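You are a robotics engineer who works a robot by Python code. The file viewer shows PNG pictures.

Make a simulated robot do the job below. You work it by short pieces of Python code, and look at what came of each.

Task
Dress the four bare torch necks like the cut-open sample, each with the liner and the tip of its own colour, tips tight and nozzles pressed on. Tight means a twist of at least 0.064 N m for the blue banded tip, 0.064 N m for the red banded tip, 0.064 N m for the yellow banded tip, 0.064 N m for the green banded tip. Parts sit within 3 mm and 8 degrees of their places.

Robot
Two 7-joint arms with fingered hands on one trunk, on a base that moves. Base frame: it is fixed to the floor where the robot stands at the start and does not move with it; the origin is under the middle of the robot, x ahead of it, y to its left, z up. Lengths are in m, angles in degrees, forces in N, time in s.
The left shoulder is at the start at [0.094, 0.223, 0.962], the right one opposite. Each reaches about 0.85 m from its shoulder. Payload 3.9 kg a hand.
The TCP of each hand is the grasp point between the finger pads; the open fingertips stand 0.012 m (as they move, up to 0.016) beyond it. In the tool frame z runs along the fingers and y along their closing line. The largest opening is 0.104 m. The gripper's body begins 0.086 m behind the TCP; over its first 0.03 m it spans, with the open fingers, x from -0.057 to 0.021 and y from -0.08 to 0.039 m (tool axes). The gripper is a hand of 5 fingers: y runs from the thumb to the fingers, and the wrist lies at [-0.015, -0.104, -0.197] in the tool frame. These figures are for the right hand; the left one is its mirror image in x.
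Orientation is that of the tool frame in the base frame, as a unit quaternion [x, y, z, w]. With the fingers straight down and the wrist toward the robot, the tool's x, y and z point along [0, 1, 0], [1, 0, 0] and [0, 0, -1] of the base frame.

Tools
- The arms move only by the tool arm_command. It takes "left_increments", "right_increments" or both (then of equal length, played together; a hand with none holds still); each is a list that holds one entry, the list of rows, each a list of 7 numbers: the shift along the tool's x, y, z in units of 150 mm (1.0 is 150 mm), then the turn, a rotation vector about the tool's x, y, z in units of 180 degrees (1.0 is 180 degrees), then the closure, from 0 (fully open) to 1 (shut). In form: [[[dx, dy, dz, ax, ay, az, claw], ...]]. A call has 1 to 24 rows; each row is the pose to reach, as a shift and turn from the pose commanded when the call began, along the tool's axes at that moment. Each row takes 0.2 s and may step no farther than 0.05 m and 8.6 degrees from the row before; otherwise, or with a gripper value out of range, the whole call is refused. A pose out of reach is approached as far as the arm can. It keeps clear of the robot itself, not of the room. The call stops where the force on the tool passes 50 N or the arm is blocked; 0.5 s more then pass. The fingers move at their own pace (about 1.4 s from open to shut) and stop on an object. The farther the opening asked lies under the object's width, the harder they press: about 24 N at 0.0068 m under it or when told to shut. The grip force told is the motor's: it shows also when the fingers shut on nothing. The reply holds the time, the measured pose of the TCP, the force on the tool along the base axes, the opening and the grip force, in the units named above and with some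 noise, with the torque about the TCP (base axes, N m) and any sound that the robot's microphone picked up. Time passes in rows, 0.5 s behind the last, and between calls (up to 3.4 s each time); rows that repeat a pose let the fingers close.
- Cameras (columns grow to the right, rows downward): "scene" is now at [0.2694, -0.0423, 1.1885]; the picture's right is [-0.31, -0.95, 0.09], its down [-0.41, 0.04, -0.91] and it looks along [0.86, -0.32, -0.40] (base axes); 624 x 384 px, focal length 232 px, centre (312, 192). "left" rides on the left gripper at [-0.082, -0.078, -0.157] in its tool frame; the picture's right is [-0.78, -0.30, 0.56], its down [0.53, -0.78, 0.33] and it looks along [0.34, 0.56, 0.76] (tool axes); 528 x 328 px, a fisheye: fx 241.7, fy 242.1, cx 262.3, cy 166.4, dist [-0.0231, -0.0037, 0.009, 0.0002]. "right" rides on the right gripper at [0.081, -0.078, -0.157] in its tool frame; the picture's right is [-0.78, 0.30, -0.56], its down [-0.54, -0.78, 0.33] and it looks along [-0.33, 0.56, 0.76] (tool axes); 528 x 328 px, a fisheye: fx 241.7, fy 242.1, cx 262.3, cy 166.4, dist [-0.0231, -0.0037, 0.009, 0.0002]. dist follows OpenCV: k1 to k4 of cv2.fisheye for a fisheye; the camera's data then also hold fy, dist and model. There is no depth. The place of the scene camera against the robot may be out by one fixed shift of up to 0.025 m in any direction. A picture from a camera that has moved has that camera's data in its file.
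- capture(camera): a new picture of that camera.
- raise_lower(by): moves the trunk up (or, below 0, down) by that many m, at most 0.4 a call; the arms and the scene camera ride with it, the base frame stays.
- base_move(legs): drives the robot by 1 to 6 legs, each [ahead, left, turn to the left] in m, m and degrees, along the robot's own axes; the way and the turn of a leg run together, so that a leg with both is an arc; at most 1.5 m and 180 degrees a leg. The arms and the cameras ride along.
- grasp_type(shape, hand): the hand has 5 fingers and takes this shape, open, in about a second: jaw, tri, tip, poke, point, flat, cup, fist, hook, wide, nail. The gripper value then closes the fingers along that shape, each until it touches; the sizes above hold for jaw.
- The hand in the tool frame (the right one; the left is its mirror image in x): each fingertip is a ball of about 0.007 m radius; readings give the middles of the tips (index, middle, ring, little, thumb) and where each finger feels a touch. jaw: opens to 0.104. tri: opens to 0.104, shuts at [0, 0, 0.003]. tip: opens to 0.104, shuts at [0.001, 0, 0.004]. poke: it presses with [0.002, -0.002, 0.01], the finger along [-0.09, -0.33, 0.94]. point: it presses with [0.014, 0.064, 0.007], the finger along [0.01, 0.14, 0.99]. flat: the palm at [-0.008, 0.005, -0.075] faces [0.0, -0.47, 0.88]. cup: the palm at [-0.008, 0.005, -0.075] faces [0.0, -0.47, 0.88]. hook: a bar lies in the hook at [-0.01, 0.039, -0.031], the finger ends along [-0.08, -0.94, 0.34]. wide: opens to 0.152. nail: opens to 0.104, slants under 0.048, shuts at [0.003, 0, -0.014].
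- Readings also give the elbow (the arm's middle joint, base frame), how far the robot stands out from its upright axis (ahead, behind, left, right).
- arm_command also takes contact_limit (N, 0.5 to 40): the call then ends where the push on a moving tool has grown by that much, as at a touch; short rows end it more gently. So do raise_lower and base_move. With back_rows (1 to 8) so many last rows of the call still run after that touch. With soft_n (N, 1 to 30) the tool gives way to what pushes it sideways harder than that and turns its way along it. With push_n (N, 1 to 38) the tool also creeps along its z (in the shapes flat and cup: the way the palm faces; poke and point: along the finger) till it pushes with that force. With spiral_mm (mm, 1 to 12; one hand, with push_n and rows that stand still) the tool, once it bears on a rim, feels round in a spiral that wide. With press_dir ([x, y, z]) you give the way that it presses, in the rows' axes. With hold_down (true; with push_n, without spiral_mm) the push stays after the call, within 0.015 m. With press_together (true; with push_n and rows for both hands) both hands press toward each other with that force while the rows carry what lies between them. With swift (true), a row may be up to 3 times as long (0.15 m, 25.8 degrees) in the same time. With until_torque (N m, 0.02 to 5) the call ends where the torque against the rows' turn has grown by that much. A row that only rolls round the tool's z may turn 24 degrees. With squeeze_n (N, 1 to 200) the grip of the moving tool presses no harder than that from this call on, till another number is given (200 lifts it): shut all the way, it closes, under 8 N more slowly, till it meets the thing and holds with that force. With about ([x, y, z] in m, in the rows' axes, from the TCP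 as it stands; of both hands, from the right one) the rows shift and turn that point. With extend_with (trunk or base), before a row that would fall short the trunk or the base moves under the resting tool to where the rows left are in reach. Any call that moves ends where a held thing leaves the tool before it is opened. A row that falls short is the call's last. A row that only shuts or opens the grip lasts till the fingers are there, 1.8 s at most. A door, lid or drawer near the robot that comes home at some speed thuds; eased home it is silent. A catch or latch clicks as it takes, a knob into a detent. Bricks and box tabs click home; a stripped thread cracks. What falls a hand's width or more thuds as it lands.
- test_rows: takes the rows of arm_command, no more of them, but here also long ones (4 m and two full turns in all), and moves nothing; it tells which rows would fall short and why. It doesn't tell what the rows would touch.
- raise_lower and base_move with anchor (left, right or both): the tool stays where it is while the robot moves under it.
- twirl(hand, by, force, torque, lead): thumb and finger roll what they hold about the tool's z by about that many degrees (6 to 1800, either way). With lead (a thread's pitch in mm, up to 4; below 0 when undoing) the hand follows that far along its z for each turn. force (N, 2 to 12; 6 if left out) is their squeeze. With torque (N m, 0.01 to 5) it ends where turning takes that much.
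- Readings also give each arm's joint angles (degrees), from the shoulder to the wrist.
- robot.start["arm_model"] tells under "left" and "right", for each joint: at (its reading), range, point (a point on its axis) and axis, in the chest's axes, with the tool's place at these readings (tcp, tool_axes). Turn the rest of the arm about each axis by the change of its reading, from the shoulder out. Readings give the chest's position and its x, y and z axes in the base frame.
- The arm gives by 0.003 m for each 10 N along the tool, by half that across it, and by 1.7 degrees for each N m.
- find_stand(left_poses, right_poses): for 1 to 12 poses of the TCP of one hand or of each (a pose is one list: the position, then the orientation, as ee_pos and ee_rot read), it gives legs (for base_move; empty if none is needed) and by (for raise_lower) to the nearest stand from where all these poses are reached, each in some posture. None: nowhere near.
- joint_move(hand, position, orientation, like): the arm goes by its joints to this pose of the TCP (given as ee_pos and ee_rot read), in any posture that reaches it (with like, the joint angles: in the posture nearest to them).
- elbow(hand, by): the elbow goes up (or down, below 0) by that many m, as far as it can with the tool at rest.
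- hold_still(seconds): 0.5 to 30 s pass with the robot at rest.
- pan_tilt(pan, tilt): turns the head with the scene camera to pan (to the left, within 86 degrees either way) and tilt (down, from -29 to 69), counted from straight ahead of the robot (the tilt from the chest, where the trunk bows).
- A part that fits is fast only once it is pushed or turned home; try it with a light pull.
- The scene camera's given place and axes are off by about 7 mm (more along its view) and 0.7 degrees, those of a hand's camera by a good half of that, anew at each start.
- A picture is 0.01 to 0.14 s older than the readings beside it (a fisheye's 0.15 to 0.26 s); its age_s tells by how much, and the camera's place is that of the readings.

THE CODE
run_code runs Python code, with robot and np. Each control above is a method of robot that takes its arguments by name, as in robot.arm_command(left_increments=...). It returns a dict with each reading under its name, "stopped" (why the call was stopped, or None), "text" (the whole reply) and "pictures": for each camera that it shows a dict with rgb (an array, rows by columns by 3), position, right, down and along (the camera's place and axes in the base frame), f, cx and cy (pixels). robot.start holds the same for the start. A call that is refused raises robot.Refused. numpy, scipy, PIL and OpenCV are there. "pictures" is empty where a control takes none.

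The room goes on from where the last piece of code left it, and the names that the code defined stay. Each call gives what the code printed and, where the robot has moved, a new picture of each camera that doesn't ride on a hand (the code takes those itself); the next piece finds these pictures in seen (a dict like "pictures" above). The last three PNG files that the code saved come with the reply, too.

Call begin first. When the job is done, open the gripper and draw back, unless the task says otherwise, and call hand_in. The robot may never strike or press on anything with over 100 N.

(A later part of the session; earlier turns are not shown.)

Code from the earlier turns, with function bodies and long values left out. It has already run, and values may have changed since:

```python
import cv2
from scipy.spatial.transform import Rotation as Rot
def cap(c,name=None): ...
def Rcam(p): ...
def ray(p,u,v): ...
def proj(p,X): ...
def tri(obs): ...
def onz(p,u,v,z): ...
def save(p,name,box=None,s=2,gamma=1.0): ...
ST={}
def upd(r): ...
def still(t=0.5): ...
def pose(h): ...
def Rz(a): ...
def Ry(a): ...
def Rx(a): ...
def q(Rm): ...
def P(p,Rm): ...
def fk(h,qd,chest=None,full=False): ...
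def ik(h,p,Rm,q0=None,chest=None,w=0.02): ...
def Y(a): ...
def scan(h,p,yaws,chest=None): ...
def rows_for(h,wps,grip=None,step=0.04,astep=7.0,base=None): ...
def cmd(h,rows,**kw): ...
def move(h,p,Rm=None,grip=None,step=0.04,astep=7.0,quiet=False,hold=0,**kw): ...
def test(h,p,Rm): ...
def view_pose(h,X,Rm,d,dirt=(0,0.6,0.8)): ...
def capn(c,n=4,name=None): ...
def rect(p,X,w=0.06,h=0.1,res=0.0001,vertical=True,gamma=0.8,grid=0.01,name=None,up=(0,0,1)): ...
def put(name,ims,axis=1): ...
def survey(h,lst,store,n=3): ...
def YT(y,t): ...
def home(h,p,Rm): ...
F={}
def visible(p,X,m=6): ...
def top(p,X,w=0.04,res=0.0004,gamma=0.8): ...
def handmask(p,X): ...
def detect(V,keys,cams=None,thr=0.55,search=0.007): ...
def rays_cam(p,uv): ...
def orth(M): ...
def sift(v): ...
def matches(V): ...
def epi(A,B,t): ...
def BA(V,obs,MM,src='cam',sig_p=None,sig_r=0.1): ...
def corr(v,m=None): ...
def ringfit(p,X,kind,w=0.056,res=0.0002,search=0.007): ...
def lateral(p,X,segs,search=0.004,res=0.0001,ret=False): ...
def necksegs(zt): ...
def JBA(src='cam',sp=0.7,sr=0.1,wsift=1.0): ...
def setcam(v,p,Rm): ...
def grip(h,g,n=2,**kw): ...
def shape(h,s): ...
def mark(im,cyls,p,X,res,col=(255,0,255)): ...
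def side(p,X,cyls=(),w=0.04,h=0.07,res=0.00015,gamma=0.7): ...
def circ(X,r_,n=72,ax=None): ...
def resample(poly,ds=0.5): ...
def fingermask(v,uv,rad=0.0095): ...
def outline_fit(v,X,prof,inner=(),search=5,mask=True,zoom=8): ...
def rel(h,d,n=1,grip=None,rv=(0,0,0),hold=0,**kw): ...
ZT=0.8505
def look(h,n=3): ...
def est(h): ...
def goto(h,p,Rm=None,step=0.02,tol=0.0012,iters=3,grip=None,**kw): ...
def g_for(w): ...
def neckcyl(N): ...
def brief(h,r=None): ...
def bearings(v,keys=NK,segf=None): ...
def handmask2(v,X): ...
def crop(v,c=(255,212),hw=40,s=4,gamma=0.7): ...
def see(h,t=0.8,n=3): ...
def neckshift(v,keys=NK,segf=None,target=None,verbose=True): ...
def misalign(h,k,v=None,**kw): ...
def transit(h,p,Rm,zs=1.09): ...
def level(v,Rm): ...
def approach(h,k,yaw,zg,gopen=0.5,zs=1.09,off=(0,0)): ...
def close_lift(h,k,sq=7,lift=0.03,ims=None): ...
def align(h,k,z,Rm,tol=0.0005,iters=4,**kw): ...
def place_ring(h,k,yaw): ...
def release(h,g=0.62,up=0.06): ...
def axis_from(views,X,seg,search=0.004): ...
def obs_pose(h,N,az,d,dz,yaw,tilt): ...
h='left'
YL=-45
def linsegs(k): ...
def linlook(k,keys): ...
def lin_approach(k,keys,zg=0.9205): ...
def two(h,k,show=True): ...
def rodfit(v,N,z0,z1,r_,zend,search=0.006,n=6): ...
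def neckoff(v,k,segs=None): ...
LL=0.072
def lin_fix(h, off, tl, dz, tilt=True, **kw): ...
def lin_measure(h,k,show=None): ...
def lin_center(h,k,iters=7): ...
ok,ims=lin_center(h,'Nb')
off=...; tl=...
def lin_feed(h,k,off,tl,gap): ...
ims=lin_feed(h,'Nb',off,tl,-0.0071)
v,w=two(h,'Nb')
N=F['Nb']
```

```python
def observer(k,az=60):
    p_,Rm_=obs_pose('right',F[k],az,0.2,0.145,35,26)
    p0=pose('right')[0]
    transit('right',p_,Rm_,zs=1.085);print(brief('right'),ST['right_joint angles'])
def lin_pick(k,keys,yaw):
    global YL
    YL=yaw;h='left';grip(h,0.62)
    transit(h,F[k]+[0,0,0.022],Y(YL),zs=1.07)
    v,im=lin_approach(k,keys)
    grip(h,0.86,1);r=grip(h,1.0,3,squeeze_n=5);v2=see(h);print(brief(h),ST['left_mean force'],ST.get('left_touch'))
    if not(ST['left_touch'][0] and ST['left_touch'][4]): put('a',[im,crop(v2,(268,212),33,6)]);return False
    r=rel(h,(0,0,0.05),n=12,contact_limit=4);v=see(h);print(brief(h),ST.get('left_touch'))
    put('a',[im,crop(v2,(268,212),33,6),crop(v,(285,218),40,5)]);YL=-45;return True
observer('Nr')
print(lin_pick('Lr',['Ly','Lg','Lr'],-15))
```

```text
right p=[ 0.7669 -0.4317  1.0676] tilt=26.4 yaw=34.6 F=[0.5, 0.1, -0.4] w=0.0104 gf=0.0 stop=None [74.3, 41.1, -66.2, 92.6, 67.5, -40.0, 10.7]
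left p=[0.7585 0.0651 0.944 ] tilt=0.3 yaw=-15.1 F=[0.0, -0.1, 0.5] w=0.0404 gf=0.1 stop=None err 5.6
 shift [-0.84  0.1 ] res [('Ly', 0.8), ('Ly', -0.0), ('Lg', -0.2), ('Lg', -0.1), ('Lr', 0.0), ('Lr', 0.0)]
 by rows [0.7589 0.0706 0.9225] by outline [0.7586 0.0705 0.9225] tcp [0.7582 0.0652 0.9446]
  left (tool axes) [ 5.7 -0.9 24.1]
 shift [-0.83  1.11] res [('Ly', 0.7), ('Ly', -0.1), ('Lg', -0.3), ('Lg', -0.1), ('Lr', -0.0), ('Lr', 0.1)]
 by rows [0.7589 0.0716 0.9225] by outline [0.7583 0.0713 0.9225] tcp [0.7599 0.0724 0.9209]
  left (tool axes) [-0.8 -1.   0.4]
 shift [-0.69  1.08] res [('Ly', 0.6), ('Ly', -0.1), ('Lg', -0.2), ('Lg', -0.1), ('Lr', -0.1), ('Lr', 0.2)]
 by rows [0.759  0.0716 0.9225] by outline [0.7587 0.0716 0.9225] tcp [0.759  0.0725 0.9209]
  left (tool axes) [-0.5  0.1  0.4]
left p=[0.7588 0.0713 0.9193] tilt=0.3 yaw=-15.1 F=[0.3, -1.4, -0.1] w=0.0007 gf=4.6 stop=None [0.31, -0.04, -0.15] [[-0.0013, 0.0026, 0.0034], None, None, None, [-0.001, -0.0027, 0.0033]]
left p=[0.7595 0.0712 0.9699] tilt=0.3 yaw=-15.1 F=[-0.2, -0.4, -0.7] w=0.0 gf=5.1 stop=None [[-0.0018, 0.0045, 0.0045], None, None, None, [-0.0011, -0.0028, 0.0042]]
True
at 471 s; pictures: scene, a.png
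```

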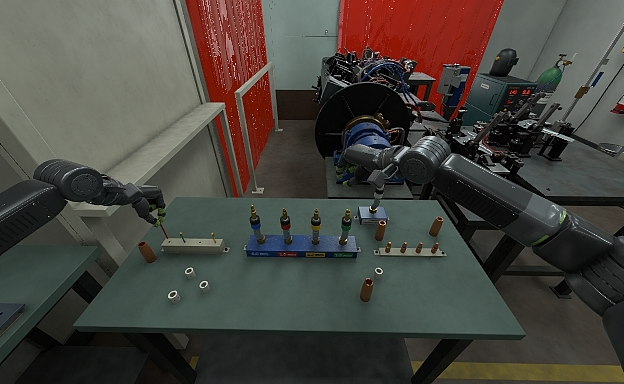

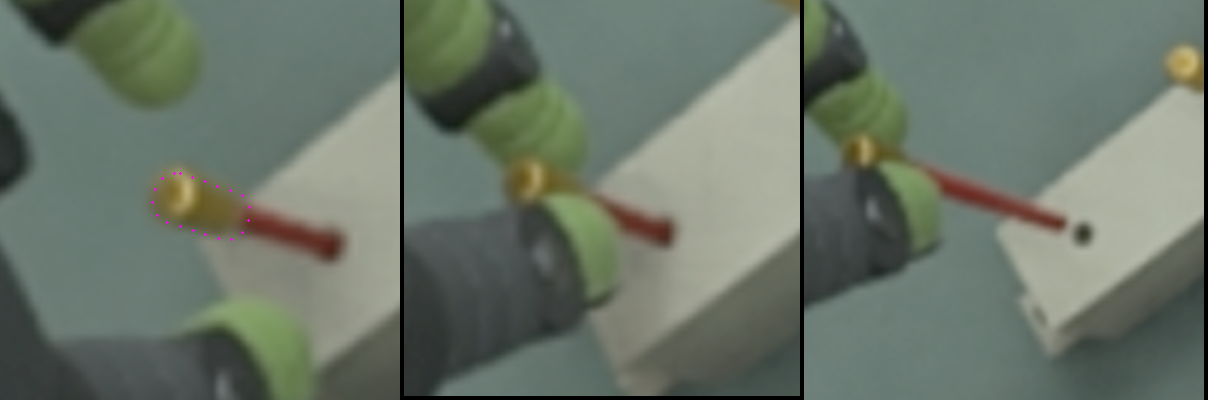

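```python
def lin_start(k):
    h='left';N=F[k]
    transit(h,np.r_[N[:2],N[2]+LL+0.009],Y(YL),zs=1.13)
    ok,ims=lin_center(h,k,8);res=None
    if ok:
        r=rel(h,(0,0,-0.012),n=8,contact_limit=2);print(brief(h))
        off,tl,gap,ims2=lin_measure(h,k);ims+=ims2;res=(off,tl,gap,r['stopped'])
    put('a',ims);return res
res=lin_start('Nr');print(res)
```

```text
end off [-2.31 -1.18] seen [ 1.1  -1.39] lean [ 1.6 -0.3] gap 10.5 w 0.0 5.2
 end off [-1.53 -0.74] seen [ 0.73 -0.94] lean [0.3 0.4] gap 3.4 w 0.0 5.2
 end off [ 0.21 -0.05] seen [0.05 0.21] lean [0.4 0.4] gap 1.4 w 0.0 5.3
left p=[ 0.7139 -0.2722  1.0861] tilt=1.5 yaw=-45.3 F=[0.1, 0.1, -0.4] w=0.0 gf=4.9 stop=None
 end off [-0.19 -0.07] seen [ 0.07 -0.12] lean [1.4 0.7] gap -10.8 w 0.0 5.1
(array([-0.0002, -0.0001]), array([0.0241, 0.0115]), np.float64(-0.010763568316118244), None)
at 482 s; pictures: scene, a.png
```

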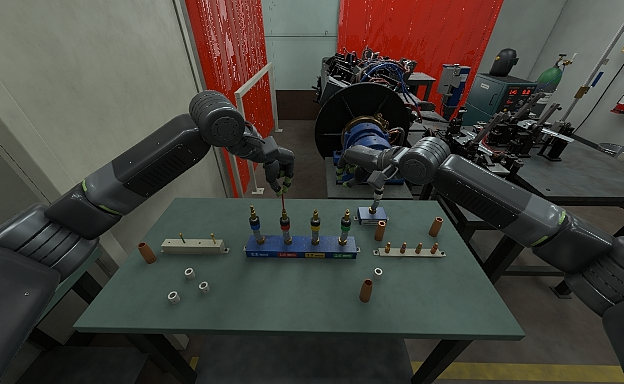

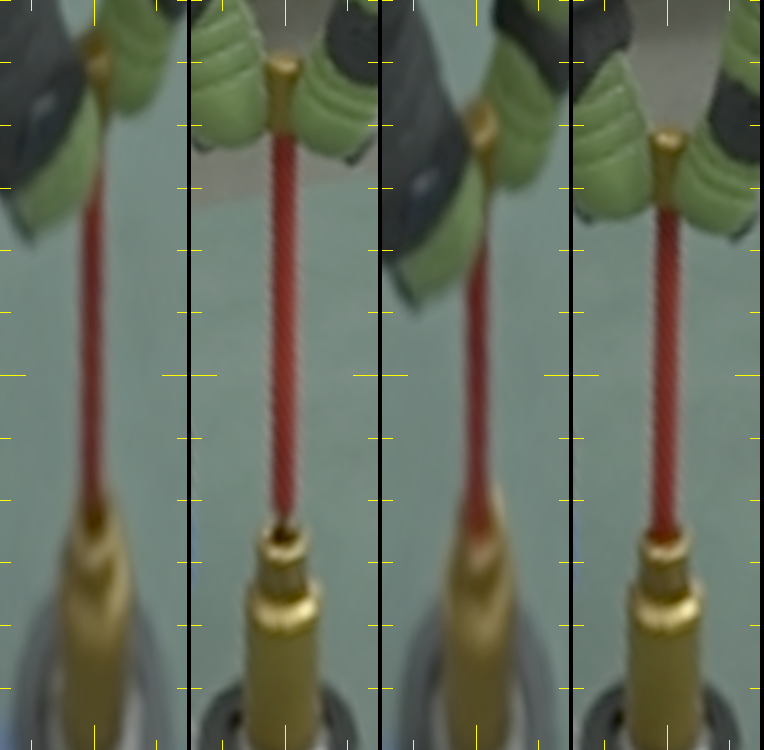

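```python
def lin_finish(k,res):
    h='left';N=F[k]
    ims=lin_feed(h,k,*res[:3])
    z=look(h,1)['tool'][0][2]-N[2];print('tcp over stud',z)
    if z>0.016: put('b',ims);return False
    grip(h,0.75,2);rel(h,(0,0,0.045),n=4)
    v,w=two(h,k);put('b',ims+[side(x,N+[0,0,0.0],[],w=0.03,h=0.07,res=0.0001) for x in(v,w)]);return True
if lin_finish('Nr',res):
    observer('Ng')
    print(lin_pick('Lg',['Ly','Lg'],-30))
```

```text
left p=[ 0.7129 -0.2724  1.0655] tilt=1.5 yaw=-45.3 F=[0.5, 0.5, -0.6] w=0.0 gf=5.3 stop=None
  mean F [-0.15, 0.04, -0.24]
left p=[ 0.7108 -0.2706  1.046 ] tilt=1.5 yaw=-45.3 F=[0.6, 0.0, 0.0] w=0.0 gf=5.4 stop=None
  mean F [-0.13, -0.13, 0.07]
left p=[ 0.7124 -0.2716  1.0349] tilt=1.5 yaw=-45.3 F=[-0.3, 0.7, -0.4] w=0.0 gf=5.0 stop=None
  mean F [0.25, 0.2, 0.1]
tcp over stud 0.0108432092186308
right p=[ 0.75   -0.5904  1.0672] tilt=26.1 yaw=34.9 F=[0.8, 0.4, -0.7] w=0.0104 gf=0.2 stop=None [69.8, 56.1, -58.6, 85.2, 99.0, -42.2, -24.2]
 shift [0.09 1.17] res [('Ly', -0.4), ('Ly', 0.2), ('Lg', -0.0), ('Lg', -0.0)]
 by rows [0.7548 0.027  0.9225] by outline [0.7539 0.0268 0.9225] tcp [0.7549 0.0231 0.9453]
  left (tool axes) [ 3.4 -2.3 24.8]
 shift [-0.82  1.36] res [('Ly', -0.2), ('Ly', 0.5), ('Lg', -0.1), ('Lg', -0.1)]
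 by rows [0.7539 0.0272 0.9225] by outline [0.7519 0.0267 0.9225] tcp [0.753  0.0288 0.9206]
  left (tool axes) [-1.3  0.8  0.1]
 shift [-0.77  0.81] res [('Ly', 0.0), ('Ly', 0.0), ('Lg', -0.0), ('Lg', -0.1)]
 by rows [0.7539 0.0266 0.9225] by outline [0.7531 0.0264 0.9225] tcp [0.7544 0.0269 0.921 ]
  left (tool axes) [-0.4 -0.6  0.5]
 shift [ 0.15 -0.2 ] res [('Ly', -0.0), ('Ly', -0.0), ('Lg', 0.1), ('Lg', -0.0)]
 by rows [0.7549 0.0256 0.9225] by outline [0.7543 0.0256 0.9225] tcp [0.7543 0.0263 0.9203]
  left (tool axes) [-0.1  0.6 -0.2]
left p=[0.7553 0.026  0.9202] tilt=0.3 yaw=-29.9 F=[0.5, -0.7, 0.5] w=0.0033 gf=4.8 stop=None [0.21, -0.41, 0.09] [[-0.0007, 0.0018, 0.0043], None, None, None, [-0.0009, -0.0052, 0.0023]]
left p=[0.7539 0.0269 0.9689] tilt=0.3 yaw=-30.0 F=[1.0, -0.1, -0.8] w=0.0026 gf=5.3 stop=None [[-0.0009, 0.0009, 0.0043], None, None, None, [-0.0005, -0.0063, 0.0035]]
True
at 522 s; pictures: scene, b.png, a.png
```

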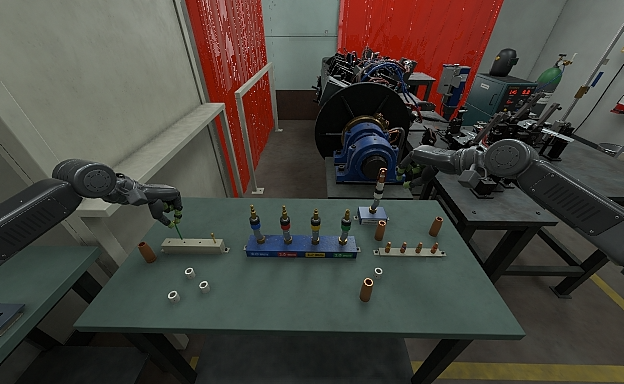

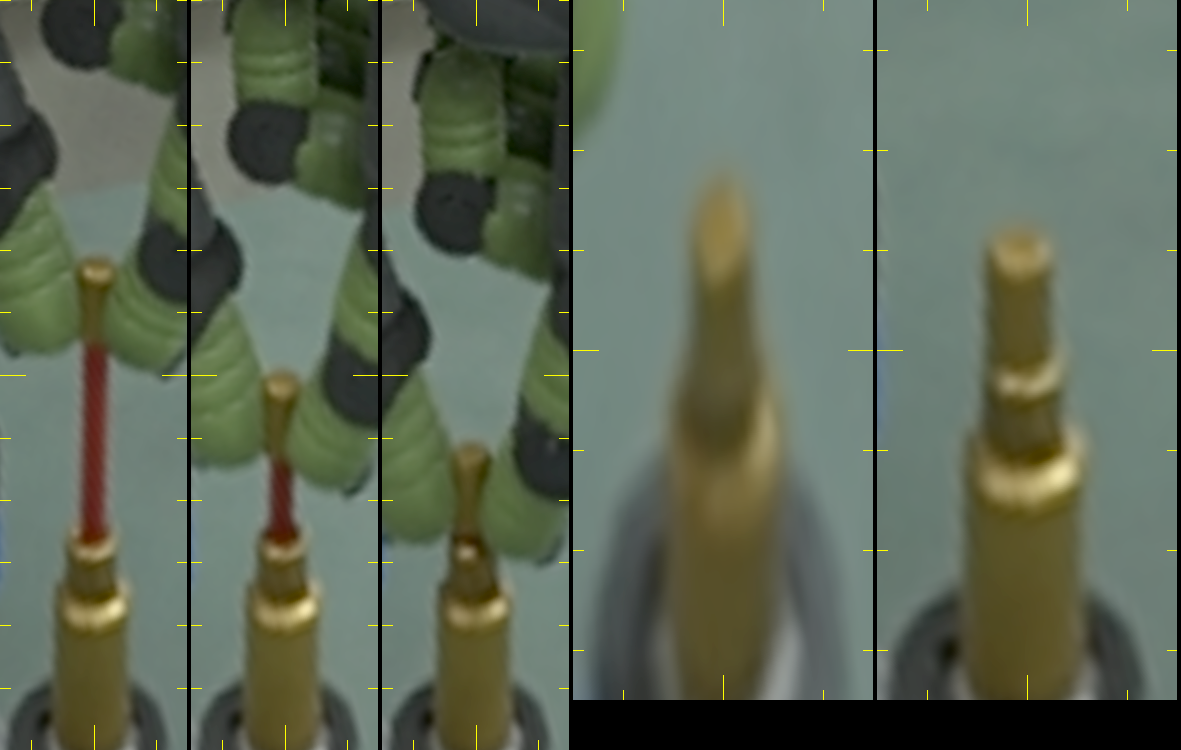

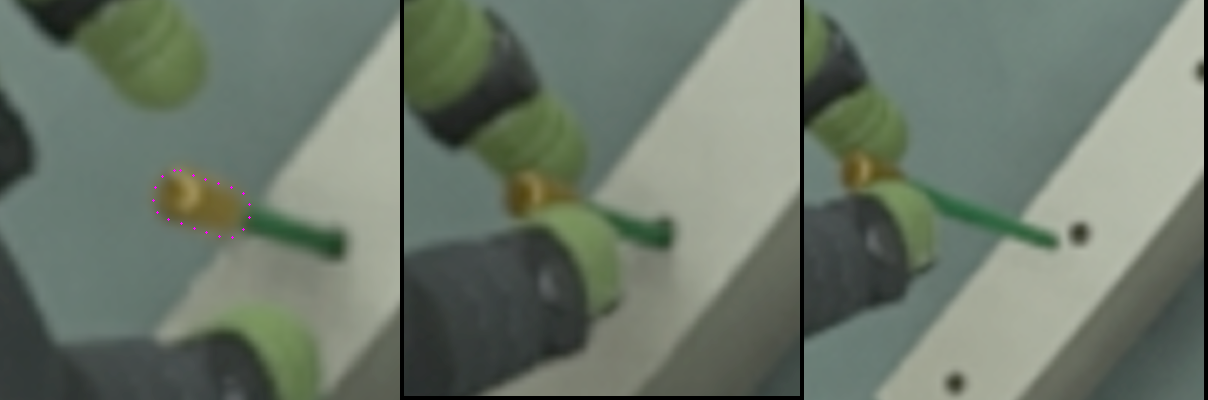

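```python
def lin_start(k,offt=(0,0)):
    h='left';N=F[k]
    transit(h,np.r_[N[:2],N[2]+LL+0.009]-Y(YL)@np.r_[offt,0],Y(YL),zs=1.13);print(ST['left_joint angles'])
    ok,ims=lin_center(h,k,8);res=None
    if ok:
        r=rel(h,(0,0,-0.012),n=8,contact_limit=2);print(brief(h))
        off,tl,gap,ims2=lin_measure(h,k);ims+=ims2;res=(off,tl,gap,r['stopped'])
    put('a',ims);return res
res=lin_start('Ng',(0,-0.004));print(res)
```

```text
[87.1, 4.6, -64.8, 76.2, 61.8, -79.9, 27.4]
 end off [-4.09  1.86] seen [-2.1  -4.47] lean [ 4.5 -3.9] gap 8.4 w 0.003 4.3
 end off [-0.61  0.21] seen [-0.19 -0.64] lean [-0.2 -0.7] gap 4.1 w 0.003 5.2
 end off [-0.32 -0.34] seen [ 0.35 -0.11] lean [-0.2 -0.8] gap 1.0 w 0.003 5.1
left p=[ 0.6934 -0.4335  1.0866] tilt=5.8 yaw=-44.8 F=[0.7, 0.6, -0.4] w=0.0034 gf=5.8 stop=None
 end off [ 0.1  -0.71] seen [0.7  0.44] lean [-1.  -0.6] gap -10.2 w 0.0034 4.8
(array([ 0.0001, -0.0007]), array([-0.0166, -0.0112]), np.float64(-0.010174223529279658), None)
at 534 s; pictures: scene, a.png
```

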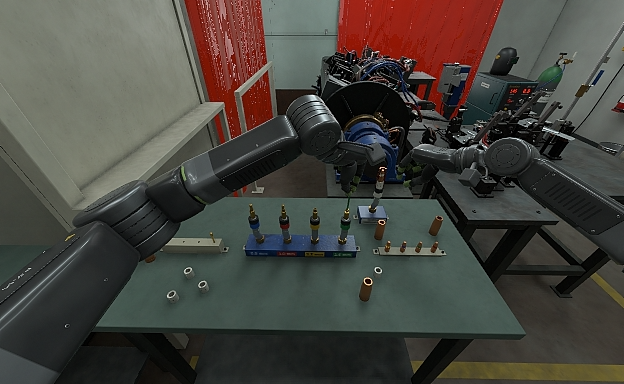

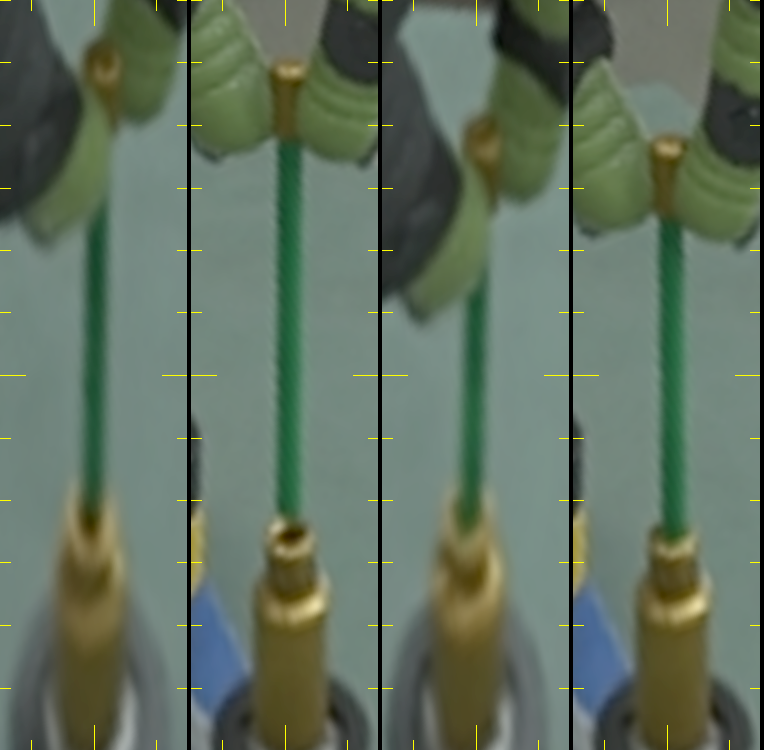

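```python
print(ST['left_elbow'])
if lin_finish('Ng',res):
    transit('left',(0.72,-0.1,1.09),Y(-45))
    observer('Ny')
    print(lin_pick('Ly',['Ly'],-30))
```

```text
[0.5329, -0.0619, 1.1702]
left p=[ 0.6931 -0.4332  1.066 ] tilt=5.8 yaw=-44.8 F=[0.0, 0.0, 0.6] w=0.0037 gf=4.6 stop=None
  mean F [0.18, 0.03, 0.11]
left p=[ 0.6941 -0.4343  1.0468] tilt=5.8 yaw=-44.8 F=[-0.1, -0.5, 0.2] w=0.0033 gf=3.2 stop=None
  mean F [0.4, 0.41, -0.12]
left p=[ 0.6928 -0.4337  1.035 ] tilt=5.8 yaw=-44.8 F=[0.6, 0.7, 0.4] w=0.0033 gf=2.4 stop=None
  mean F [0.11, 0.51, 0.25]
tcp over stud 0.009993395450982323
right p=[ 0.7586 -0.5133  1.0688] tilt=25.9 yaw=34.4 F=[0.2, 0.4, -0.5] w=0.0104 gf=0.1 stop=None [72.2, 49.7, -62.4, 90.3, 83.3, -39.9, -5.9]
 shift [-0.07  0.23] res [('Ly', 0.0), ('Ly', -0.1)]
 by rows [ 0.7444 -0.0632  0.9225] by outline [ 0.744  -0.0633  0.9225] tcp [ 0.7442 -0.0628  0.9447]
  left (tool axes) [-0.1  0.1 24.2]
 shift [-0.03  0.09] res [('Ly', -0.0), ('Ly', -0.0)]
 by rows [ 0.7445 -0.0633  0.9225] by outline [ 0.7435 -0.0634  0.9225] tcp [ 0.746  -0.0641  0.9209]
  left (tool axes) [-0.3 -2.4  0.4]
 shift [-0.03  0.09] res [('Ly', 0.1), ('Ly', -0.1)]
 by rows [ 0.7445 -0.0633  0.9225] by outline [ 0.7435 -0.0634  0.9225] tcp [ 0.7431 -0.0629  0.9205]
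  left (tool axes) [0.2 0.6 0. ]
left p=[ 0.7444 -0.0643  0.9207] tilt=0.4 yaw=-30.2 F=[0.1, -0.3, 1.4] w=0.0001 gf=5.0 stop=None [-0.01, -0.36, 0.55] [[0.0006, 0.003, 0.0051], None, None, None, [0.001, -0.0044, 0.0033]]
left p=[ 0.7438 -0.0627  0.9705] tilt=0.4 yaw=-30.2 F=[0.4, 0.6, 0.2] w=0.0001 gf=4.5 stop=None [[-0.0012, 0.0032, 0.0044], None, None, None, [0.0002, -0.0037, 0.0039]]
True
at 568 s; pictures: scene, b.png, a.png
```

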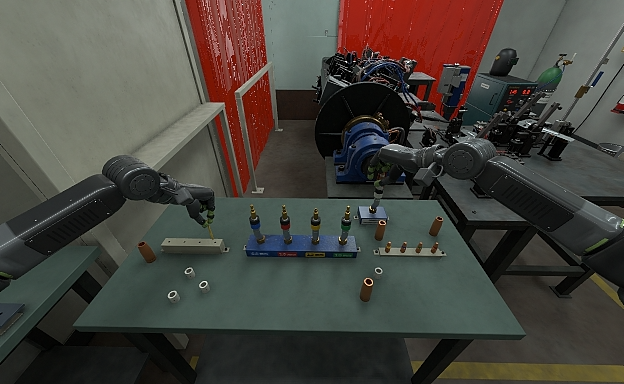

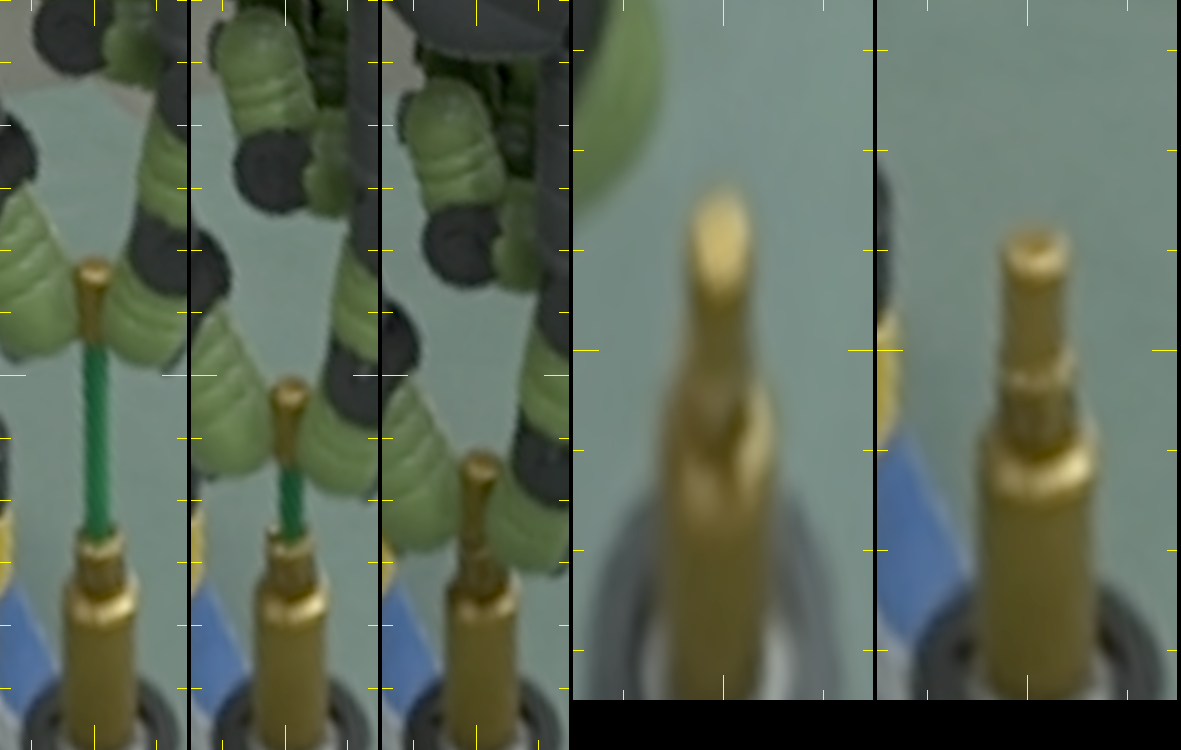

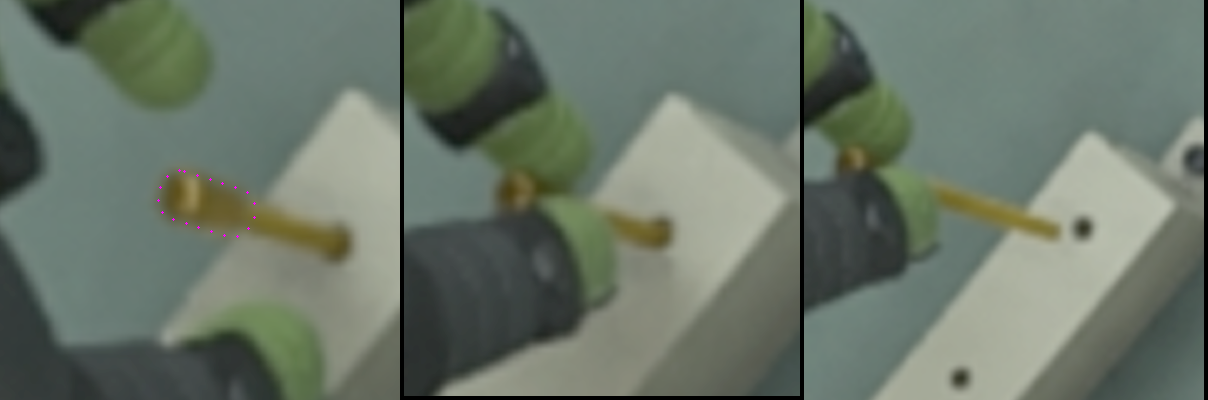

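```python
res=lin_start('Ny',(0,-0.003));print(res)
```

```text
[85.8, 17.2, -63.5, 85.5, 66.5, -80.3, 24.2]
   poor fit right [ 0.1 -0.1  0.8 -0.1 -0.1  0.2]
 end off [0.24 3.81] seen [-3.79 -1.66] lean [ 3.7 -2.7] gap 9.7 w 0.0001 3.1
   poor fit right [-0.9 -0.   0.1  0.   0.  -0.6]
 end off [ 0.74 -1.05] seen [1.04 1.16] lean [-0.3  1.8] gap 3.7 w 0.0001 2.4
   poor fit left [-11.9   0.1  -0.1   4.2  -1.5   0. ]
   poor fit right [ 4.4  0.  -2.2 -0.1  0.1  3.5]
 end off [-18.39 -15.91] seen [15.44 -8.22] lean [29.  32.4] gap 2.0 w 0.0001 5.0
Traceback (most recent call last):
  File "code50", line 20, in lin_center
    lin_fix(h,off,tl,want-gap if abs(want-gap)>0.0007 else 0,tilt=le>1.5)
    ~~~~~~~^^^^^^^^^^^^^^^^^^^^^^^^^^^^^^^^^^^^^^^^^^^^^^^^^^^^^^^^^^^^^^
  File "code48", line 26, in lin_fix
    return rel(h,d,n=int(abs(dz)/0.004)+1,rv=np.degrees(rv),**kw)
  File "code28", line 7, in rel
    return cmd(h,rows+[rows[-1]]*hold,**kw)
  File "code7", line 18, in cmd
    r=upd(robot.arm_command(**{h+'_increments':[rows]},**kw)); GR[h]=rows[-1][6]
          ~~~~~~~~~~~~~~~~~^^^^^^^^^^^^^^^^^^^^^^^^^^^^^^^^^
Refused: row 1 steps farther than a row can; nothing moved
at 576 s; pictures: scene
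```

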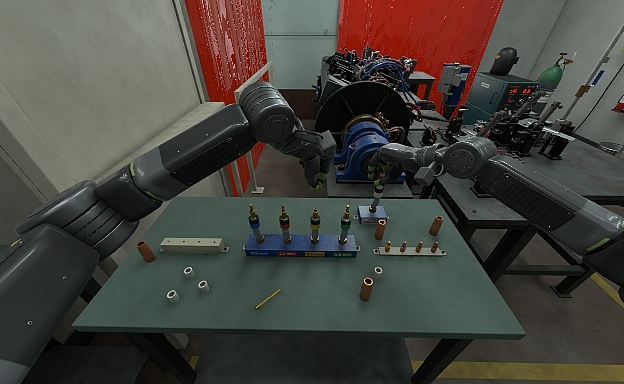

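```python
still();print(brief('left'),ST.get('left_touch'))
w=look('right');sc=cap('scene')
print(onz(sc,256,308,0.853),onz(sc,281,290,0.853))
rel('left',(0,0,0.02),n=2);grip('left',0.6)
transit('left',(0.60,-0.14,1.0),Y(-30),zs=1.11)
v=see('left');save(v,'a');put('b',[side(w,F[k]+[0,0,-0.02],[],w=0.04,h=0.09,res=0.00013) for k in('Nr','Ny','Ng')]);
```

```text
left p=[ 0.6978 -0.3559  1.0981] tilt=3.3 yaw=-45.0 F=[-0.5, -0.2, -0.7] w=0.0001 gf=4.8 stop=None [[0.0026, 0.0013, 0.0043], None, None, None, [0.0016, -0.0043, 0.0033]]
[ 0.583  -0.1868  0.853 ] [ 0.6237 -0.2465  0.853 ]
at 584 s; pictures: scene, a.png, b.png
```

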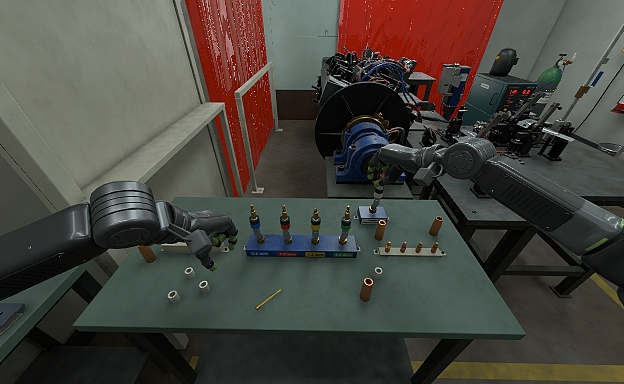

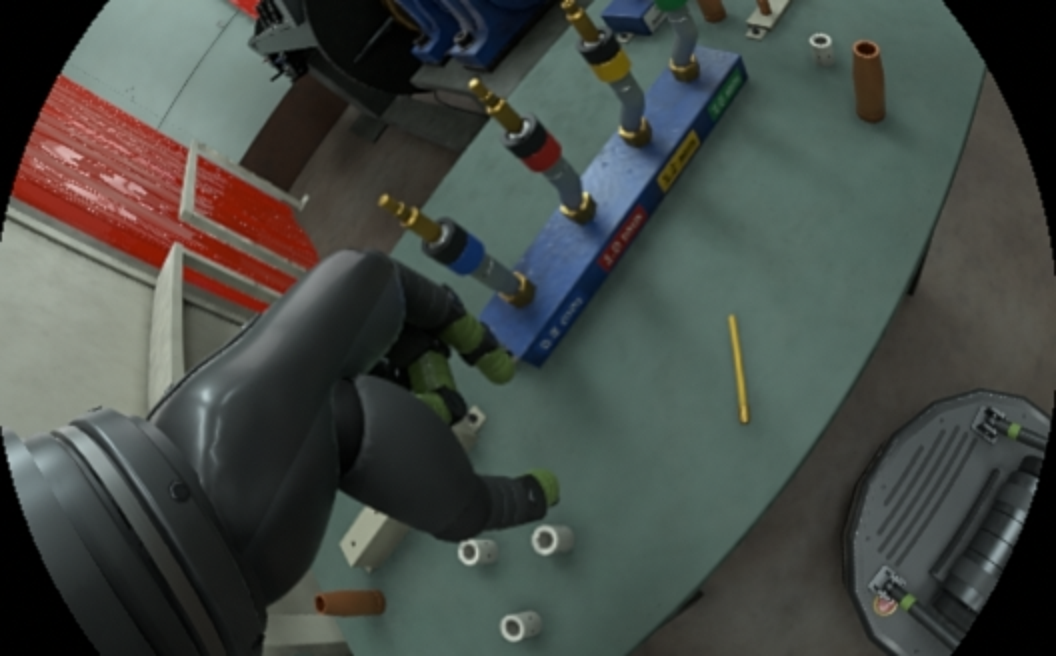

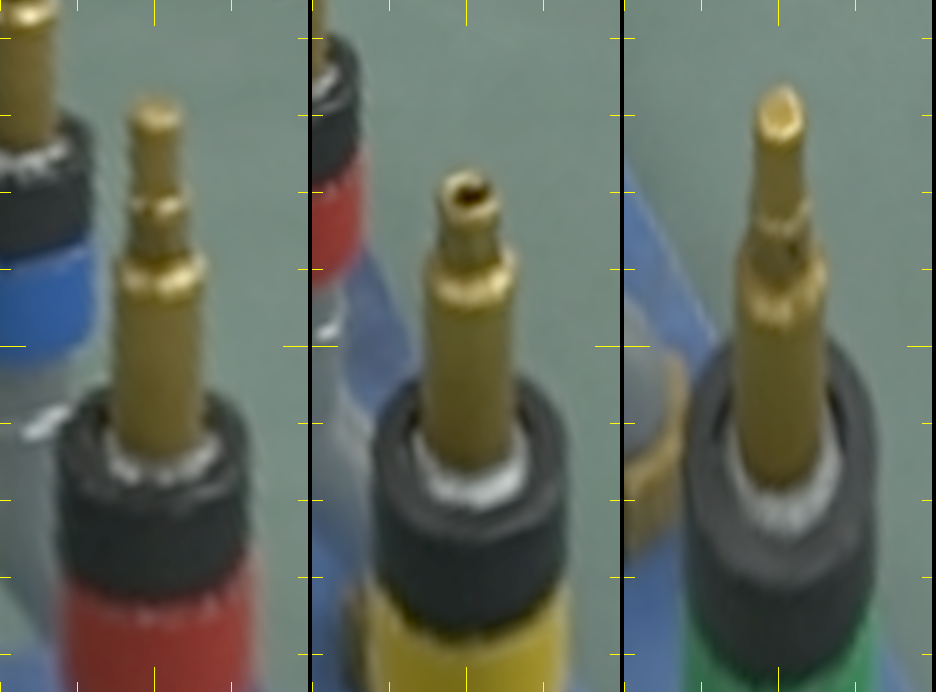

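```python
A_=onz(v,744/2,420/2,0.8535);B_=onz(v,731/2,316/2,0.8525);print(A_,B_,np.linalg.norm(A_-B_))
C_=(A_+B_)/2
still(3);v2=look('left',5)
put('a',[rect(x,C_,0.1,0.1,0.00018,'top') for x in(v,v2)]);
```

```text
[ 0.5542 -0.1958  0.8535] [ 0.5969 -0.252   0.8525] 0.07056301608880539
at 587 s; pictures: scene, a.png
```

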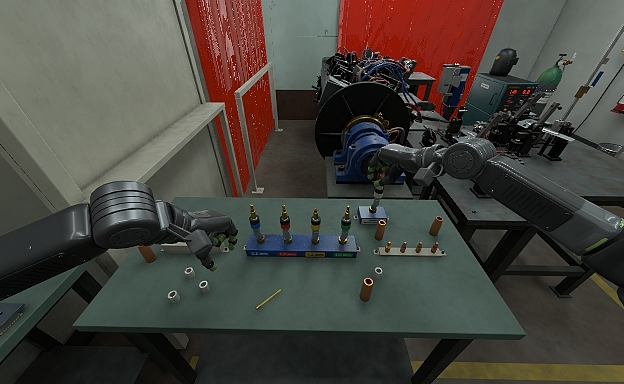

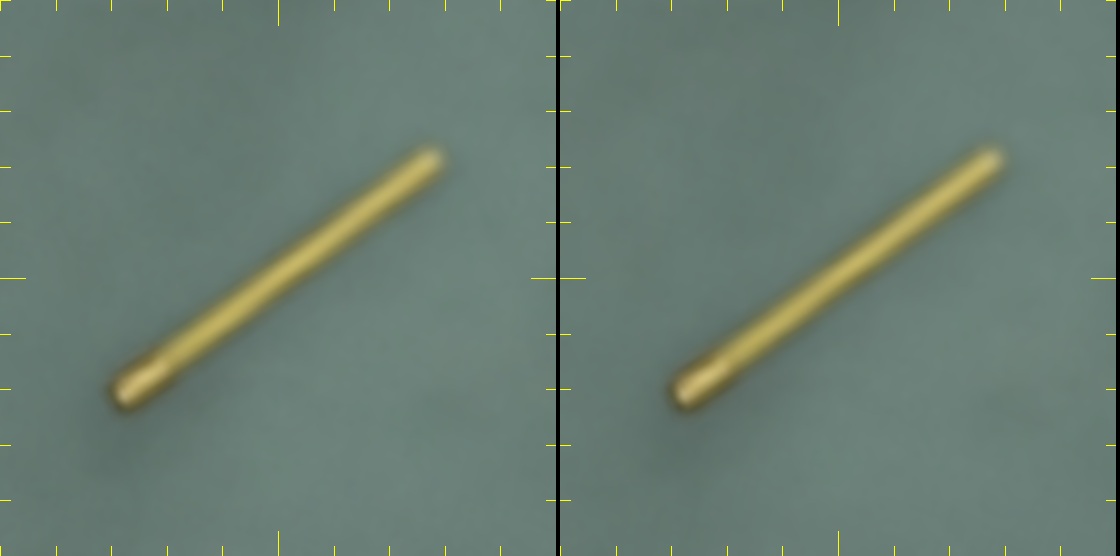

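```python
transit('left',(0.70,0.0,1.10),Y(-40),zs=1.05)
def RH(al):
    z=np.array([np.cos(np.radians(al)),np.sin(np.radians(al)),0]);x=np.array([0,0,1.]);return np.array([x,np.cross(z,x),z]).T
u_=(B_-A_)/np.linalg.norm(B_-A_);psi=np.degrees(np.arctan2(u_[0],-u_[1]));HP=A_+u_*0.005;print(psi,HP)
x0,e,a_,m=ik('right',np.r_[HP[:2],0.855],Y(psi));print(x0.round(),e,m)
for al in(0,15,30):
    x=x0;Ra,Rb=Y(psi),RH(al);rv=Rot.from_matrix(Ra.T@Rb).as_rotvec();print(al,np.degrees(np.linalg.norm(rv)))
    for s_ in np.linspace(0,1,7):
        p_=np.array([0.60,-0.35,1.13])*(1-s_)+np.array([0.68,-0.35,1.13])*s_
        x,e,a_,m=ik('right',p_,Ra@Rot.from_rotvec(rv*s_).as_matrix(),x);print('  ',x.round(),round(e,1),round(m),fk('right',x,full=True)[2][3])
    x,e,a_,m=ik('right',np.array([0.715,-0.353,1.04]),Rb,x);print('  low',x.round(),round(e,1),round(m),fk('right',x,full=True)[2][3])
```

```text
37.281185798249986 [ 0.5572 -0.1998  0.8534]
[ 59.  11. -85. 103.  31. -70.  50.] 0.0025237340356067594 33.85556498875485
0 143.4044307036643
   [102.  35. -81. 111.  83. -70.  36.] 0.0 33 [ 0.4151 -0.7007  1.2668]
   [ 93.  41. -76. 121.  61. -65.  63.] 0.0 23 [ 0.3974 -0.7288  1.224 ]
   [ 80.  41. -70. 130.  33. -70.  89.] 0.0 14 [ 0.3923 -0.7303  1.1642]
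   [ 49.  26. -50. 133.   1. -83.  90.] 0.0 11 [ 0.378  -0.6572  1.0178]
   [ 30.   7. -43. 129. -32. -79.  92.] 0.0 15 [ 0.3267 -0.546   0.9291]
   [ 28.  -2. -47. 118. -56. -82. 117.] 0.0 21 [ 0.3197 -0.4946  0.9218]
   [ 31. -11. -49. 103. -71. -92. 141.] 0.0 12 [ 0.3372 -0.4444  0.9384]
  low [ 27.  -9. -48.  90. -73. -85. 157.] 0.0 14 [ 0.3202 -0.456   0.9258]
15 133.59656794203678
   [102.  35. -81. 111.  83. -70.  36.] 0.0 33 [ 0.4151 -0.7007  1.2668]
   [ 93.  41. -75. 119.  65. -64.  59.] 0.0 25 [ 0.3968 -0.7295  1.222 ]
   [ 79.  43. -68. 127.  42. -65.  83.] 0.0 17 [ 0.3851 -0.7374  1.1644]
   [ 54.  33. -50. 131.  15. -74.  92.] 0.0 13 [ 0.3741 -0.6933  1.0486]
   [ 32.  14. -38. 131. -13. -75.  92.] 0.0 13 [ 0.3325 -0.5887  0.9428]
   [ 27.   5. -42. 125. -39. -73. 112.] 0.0 19 [ 0.3128 -0.5318  0.9194]
   [ 27.  -4. -46. 114. -58. -79. 136.] 0.0 19 [ 0.3178 -0.4831  0.9213]
  low [ 21.  -2. -44. 101. -64. -68. 151.] 0.0 21 [ 0.2894 -0.4895  0.9071]
30 124.28913923282666
   [102.  35. -81. 111.  83. -70.  36.] 0.0 33 [ 0.4151 -0.7007  1.2668]
   [ 93.  41. -75. 117.  70. -63.  55.] 0.0 27 [ 0.3972 -0.7292  1.2207]
   [ 79.  44. -67. 124.  51. -60.  75.] 0.0 20 [ 0.3809 -0.7417  1.1665]
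   [ 57.  39. -50. 128.  28. -65.  89.] 0.0 16 [ 0.3674 -0.7176  1.0724]
   [ 36.  22. -35. 130.   6. -68.  91.] 0.0 14 [ 0.3367 -0.634   0.965 ]
   [ 27.  11. -35. 128. -18. -65. 106.] 0.0 16 [ 0.3087 -0.5691  0.9235]
   [ 23.   2. -39. 122. -40. -66. 128.] 0.0 22 [ 0.2986 -0.5173  0.9113]
  low [ 16.   0. -34. 108. -49. -47. 139.] 0.0 23 [ 0.2582 -0.5042  0.8953]
at 589 s; pictures: scene
```

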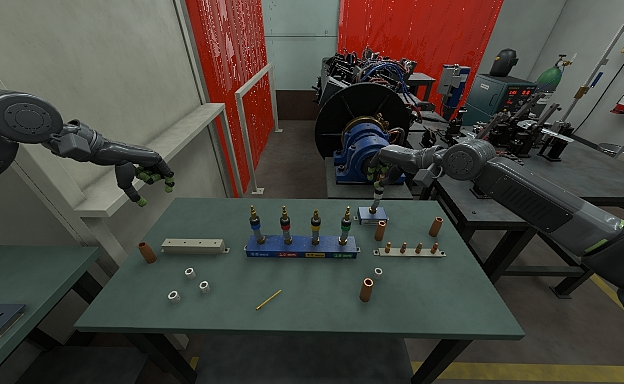

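```python
h='right'
transit(h,(0.62,-0.42,1.10),Y(35),zs=1.10)
shape(h,'nail');grip(h,0.8);print(ST['right_width'],ST['right_fingertips'])
transit(h,np.r_[HP[:2],ZT+0.035],Y(psi),zs=1.0)
v=see(h,n=5);print(brief(h),ST['right_joint angles'],ST['right_elbow'],v['tool'][0]);save(v,'a')
put('b',[rect(v,np.r_[C_[:2],ZT+0.003],0.1,0.1,0.00015,'top')]);
```

```text
0.0218 [[0.0029, 0.0171, -0.0138], [-0.0085, -0.004, -0.0468], [-0.0256, -0.0066, -0.0545], [-0.0361, -0.0077, -0.0618], [0.0029, -0.0188, -0.0142]]
right p=[ 0.5574 -0.1992  0.8857] tilt=0.3 yaw=37.1 F=[-0.1, -0.2, -0.6] w=0.0218 gf=0.1 stop=None [73.3, 11.2, -95.0, 106.1, 39.1, -65.9, 61.0] [0.4664, -0.5772, 1.1076] [ 0.5565 -0.1992  0.8869]
at 599 s; pictures: scene, a.png, b.png
```

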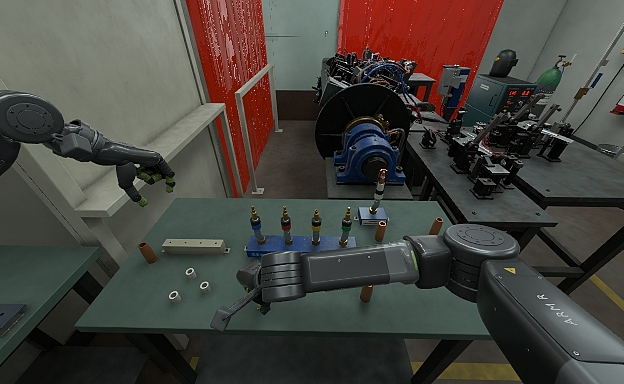

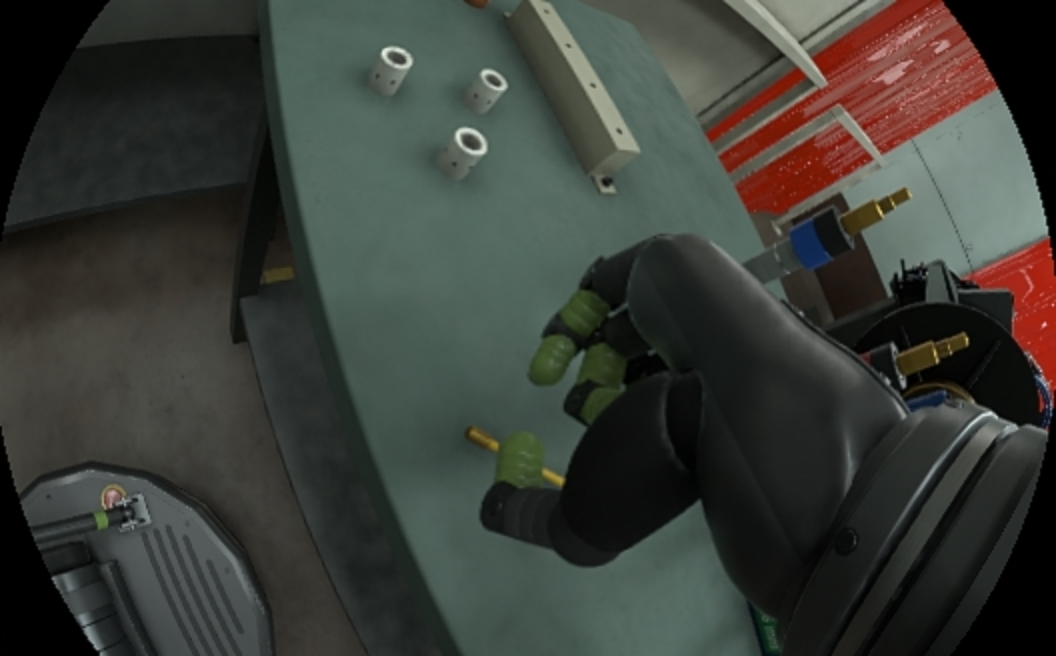

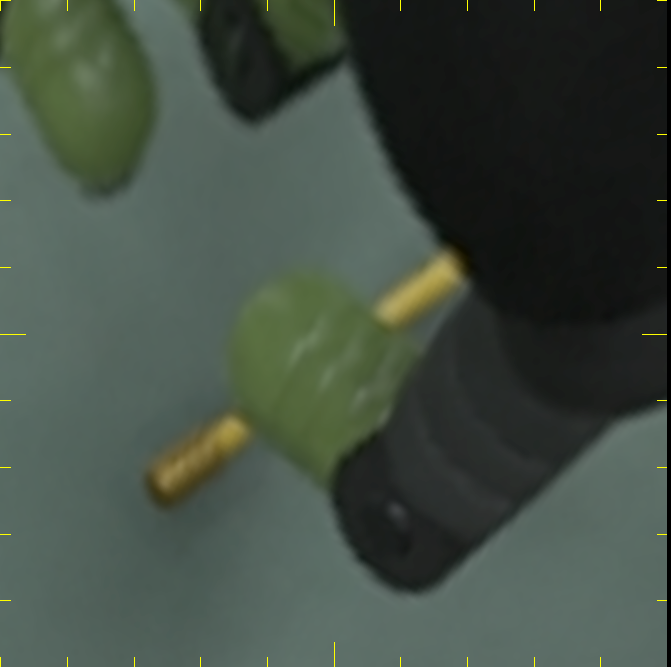

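```python
HD=np.array([0.5556,-0.2012,ZT+0.003]);Rm=Y(psi)
d=np.r_[HD[:2],ZT+0.006]-Rm@np.array([0.003,0,0])-v['tool'][0]
r=rel(h,d,n=8,grip=0.82,contact_limit=3);v=see(h);print(brief(h),v['tool'][0])
def tipdots(v,c=(262,212),hw=35,s=7,extra=()):
    im=crop(v,c,hw,s).copy();p,Rm=v['tool']
    for t in [p+Rm@np.array(t) for t in(v['tips'][0],v['tips'][4])]+list(extra):
        u=(proj(v,t)-np.array(c)+hw)*s;cv2.circle(im,(int(u[0]),int(u[1])),3,(255,0,0),-1)
    return im
im1=tipdots(v,extra=[HD])
r=rel(h,(0,0,-0.016),n=12,contact_limit=2.5);v=see(h);print(brief(h),v['tool'][0],ST['right_mean force'],ST['right_fingertips'],ST.get('right_touch'))
put('a',[im1,tipdots(v,extra=[HD])]);
```

```text
right p=[ 0.555  -0.2022  0.8572] tilt=0.3 yaw=37.1 F=[-0.1, -0.4, 0.1] w=0.0184 gf=0.1 stop=None [ 0.5552 -0.2017  0.8574]
right p=[ 0.5574 -0.2023  0.8435] tilt=0.4 yaw=37.3 F=[-0.6, 0.0, 3.4] w=0.0182 gf=0.2 stop=None [ 0.5575 -0.2019  0.844 ] [0.04, -1.04, 2.93] [[0.0027, 0.0158, -0.014], [-0.0085, -0.004, -0.0468], [-0.0256, -0.0066, -0.0545], [-0.0361, -0.008, -0.0632], [0.0028, -0.0164, -0.0155]] [[0.0061, 0.0122, -0.0073], None, None, None, None]
at 606 s; pictures: scene, a.png
```

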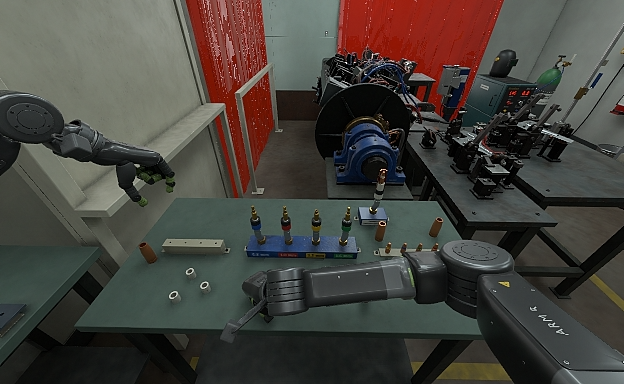

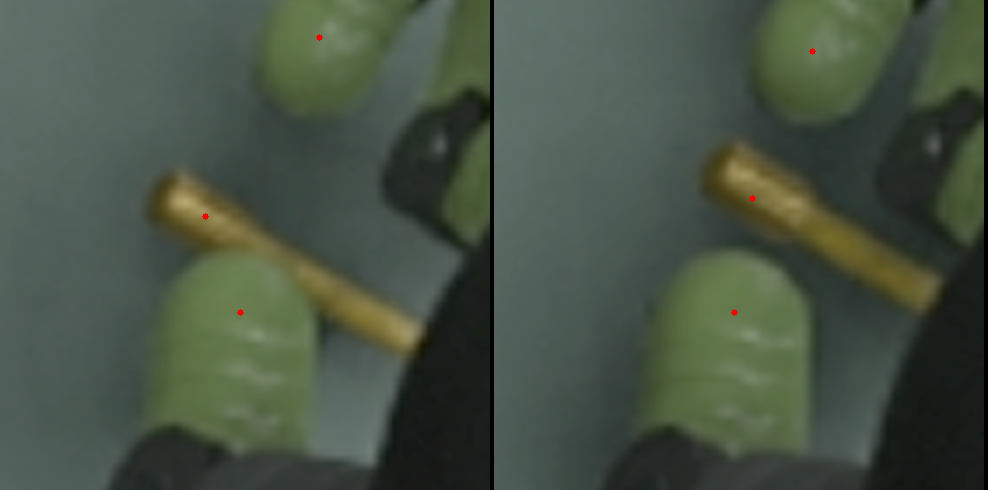

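```python
r=grip(h,1.0,3,squeeze_n=5,push_n=3);v=see(h,0.5);print(brief(h),ST['right_mean force'],ST['right_fingertips'],ST.get('right_touch'));im1=tipdots(v)
r=rel(h,(0,0,0.024),n=3);v=see(h,0.5);print(brief(h),ST['right_mean force'],ST['right_fingertips'],ST.get('right_touch'))
put('a',[im1,tipdots(v)]);
```

```text
right p=[ 0.5574 -0.2021  0.8428] tilt=0.4 yaw=37.1 F=[0.3, 1.2, 4.0] w=0.0032 gf=5.4 stop=None [0.72, 0.47, 3.64] [[0.0037, 0.006, -0.014], [-0.0095, -0.0044, -0.0529], [-0.0254, -0.0074, -0.0592], [-0.0358, -0.0088, -0.0663], [0.0025, -0.011, -0.0154]] [[0.0035, 0.0052, -0.0083], None, None, None, [0.0023, -0.0046, -0.013]]
right p=[ 0.5575 -0.203   0.8665] tilt=0.3 yaw=37.1 F=[0.2, -0.4, 0.2] w=0.0007 gf=4.6 stop=None [0.0, -0.51, -0.29] [[0.004, 0.0058, -0.0136], [-0.0086, -0.0023, -0.0569], [-0.0252, -0.0053, -0.064], [-0.0373, -0.0051, -0.0693], [0.003, -0.0116, -0.0153]] [[0.0022, 0.0008, -0.01], None, None, None, [0.0017, -0.0055, -0.0108]]
at 609 s; pictures: scene, a.png
```

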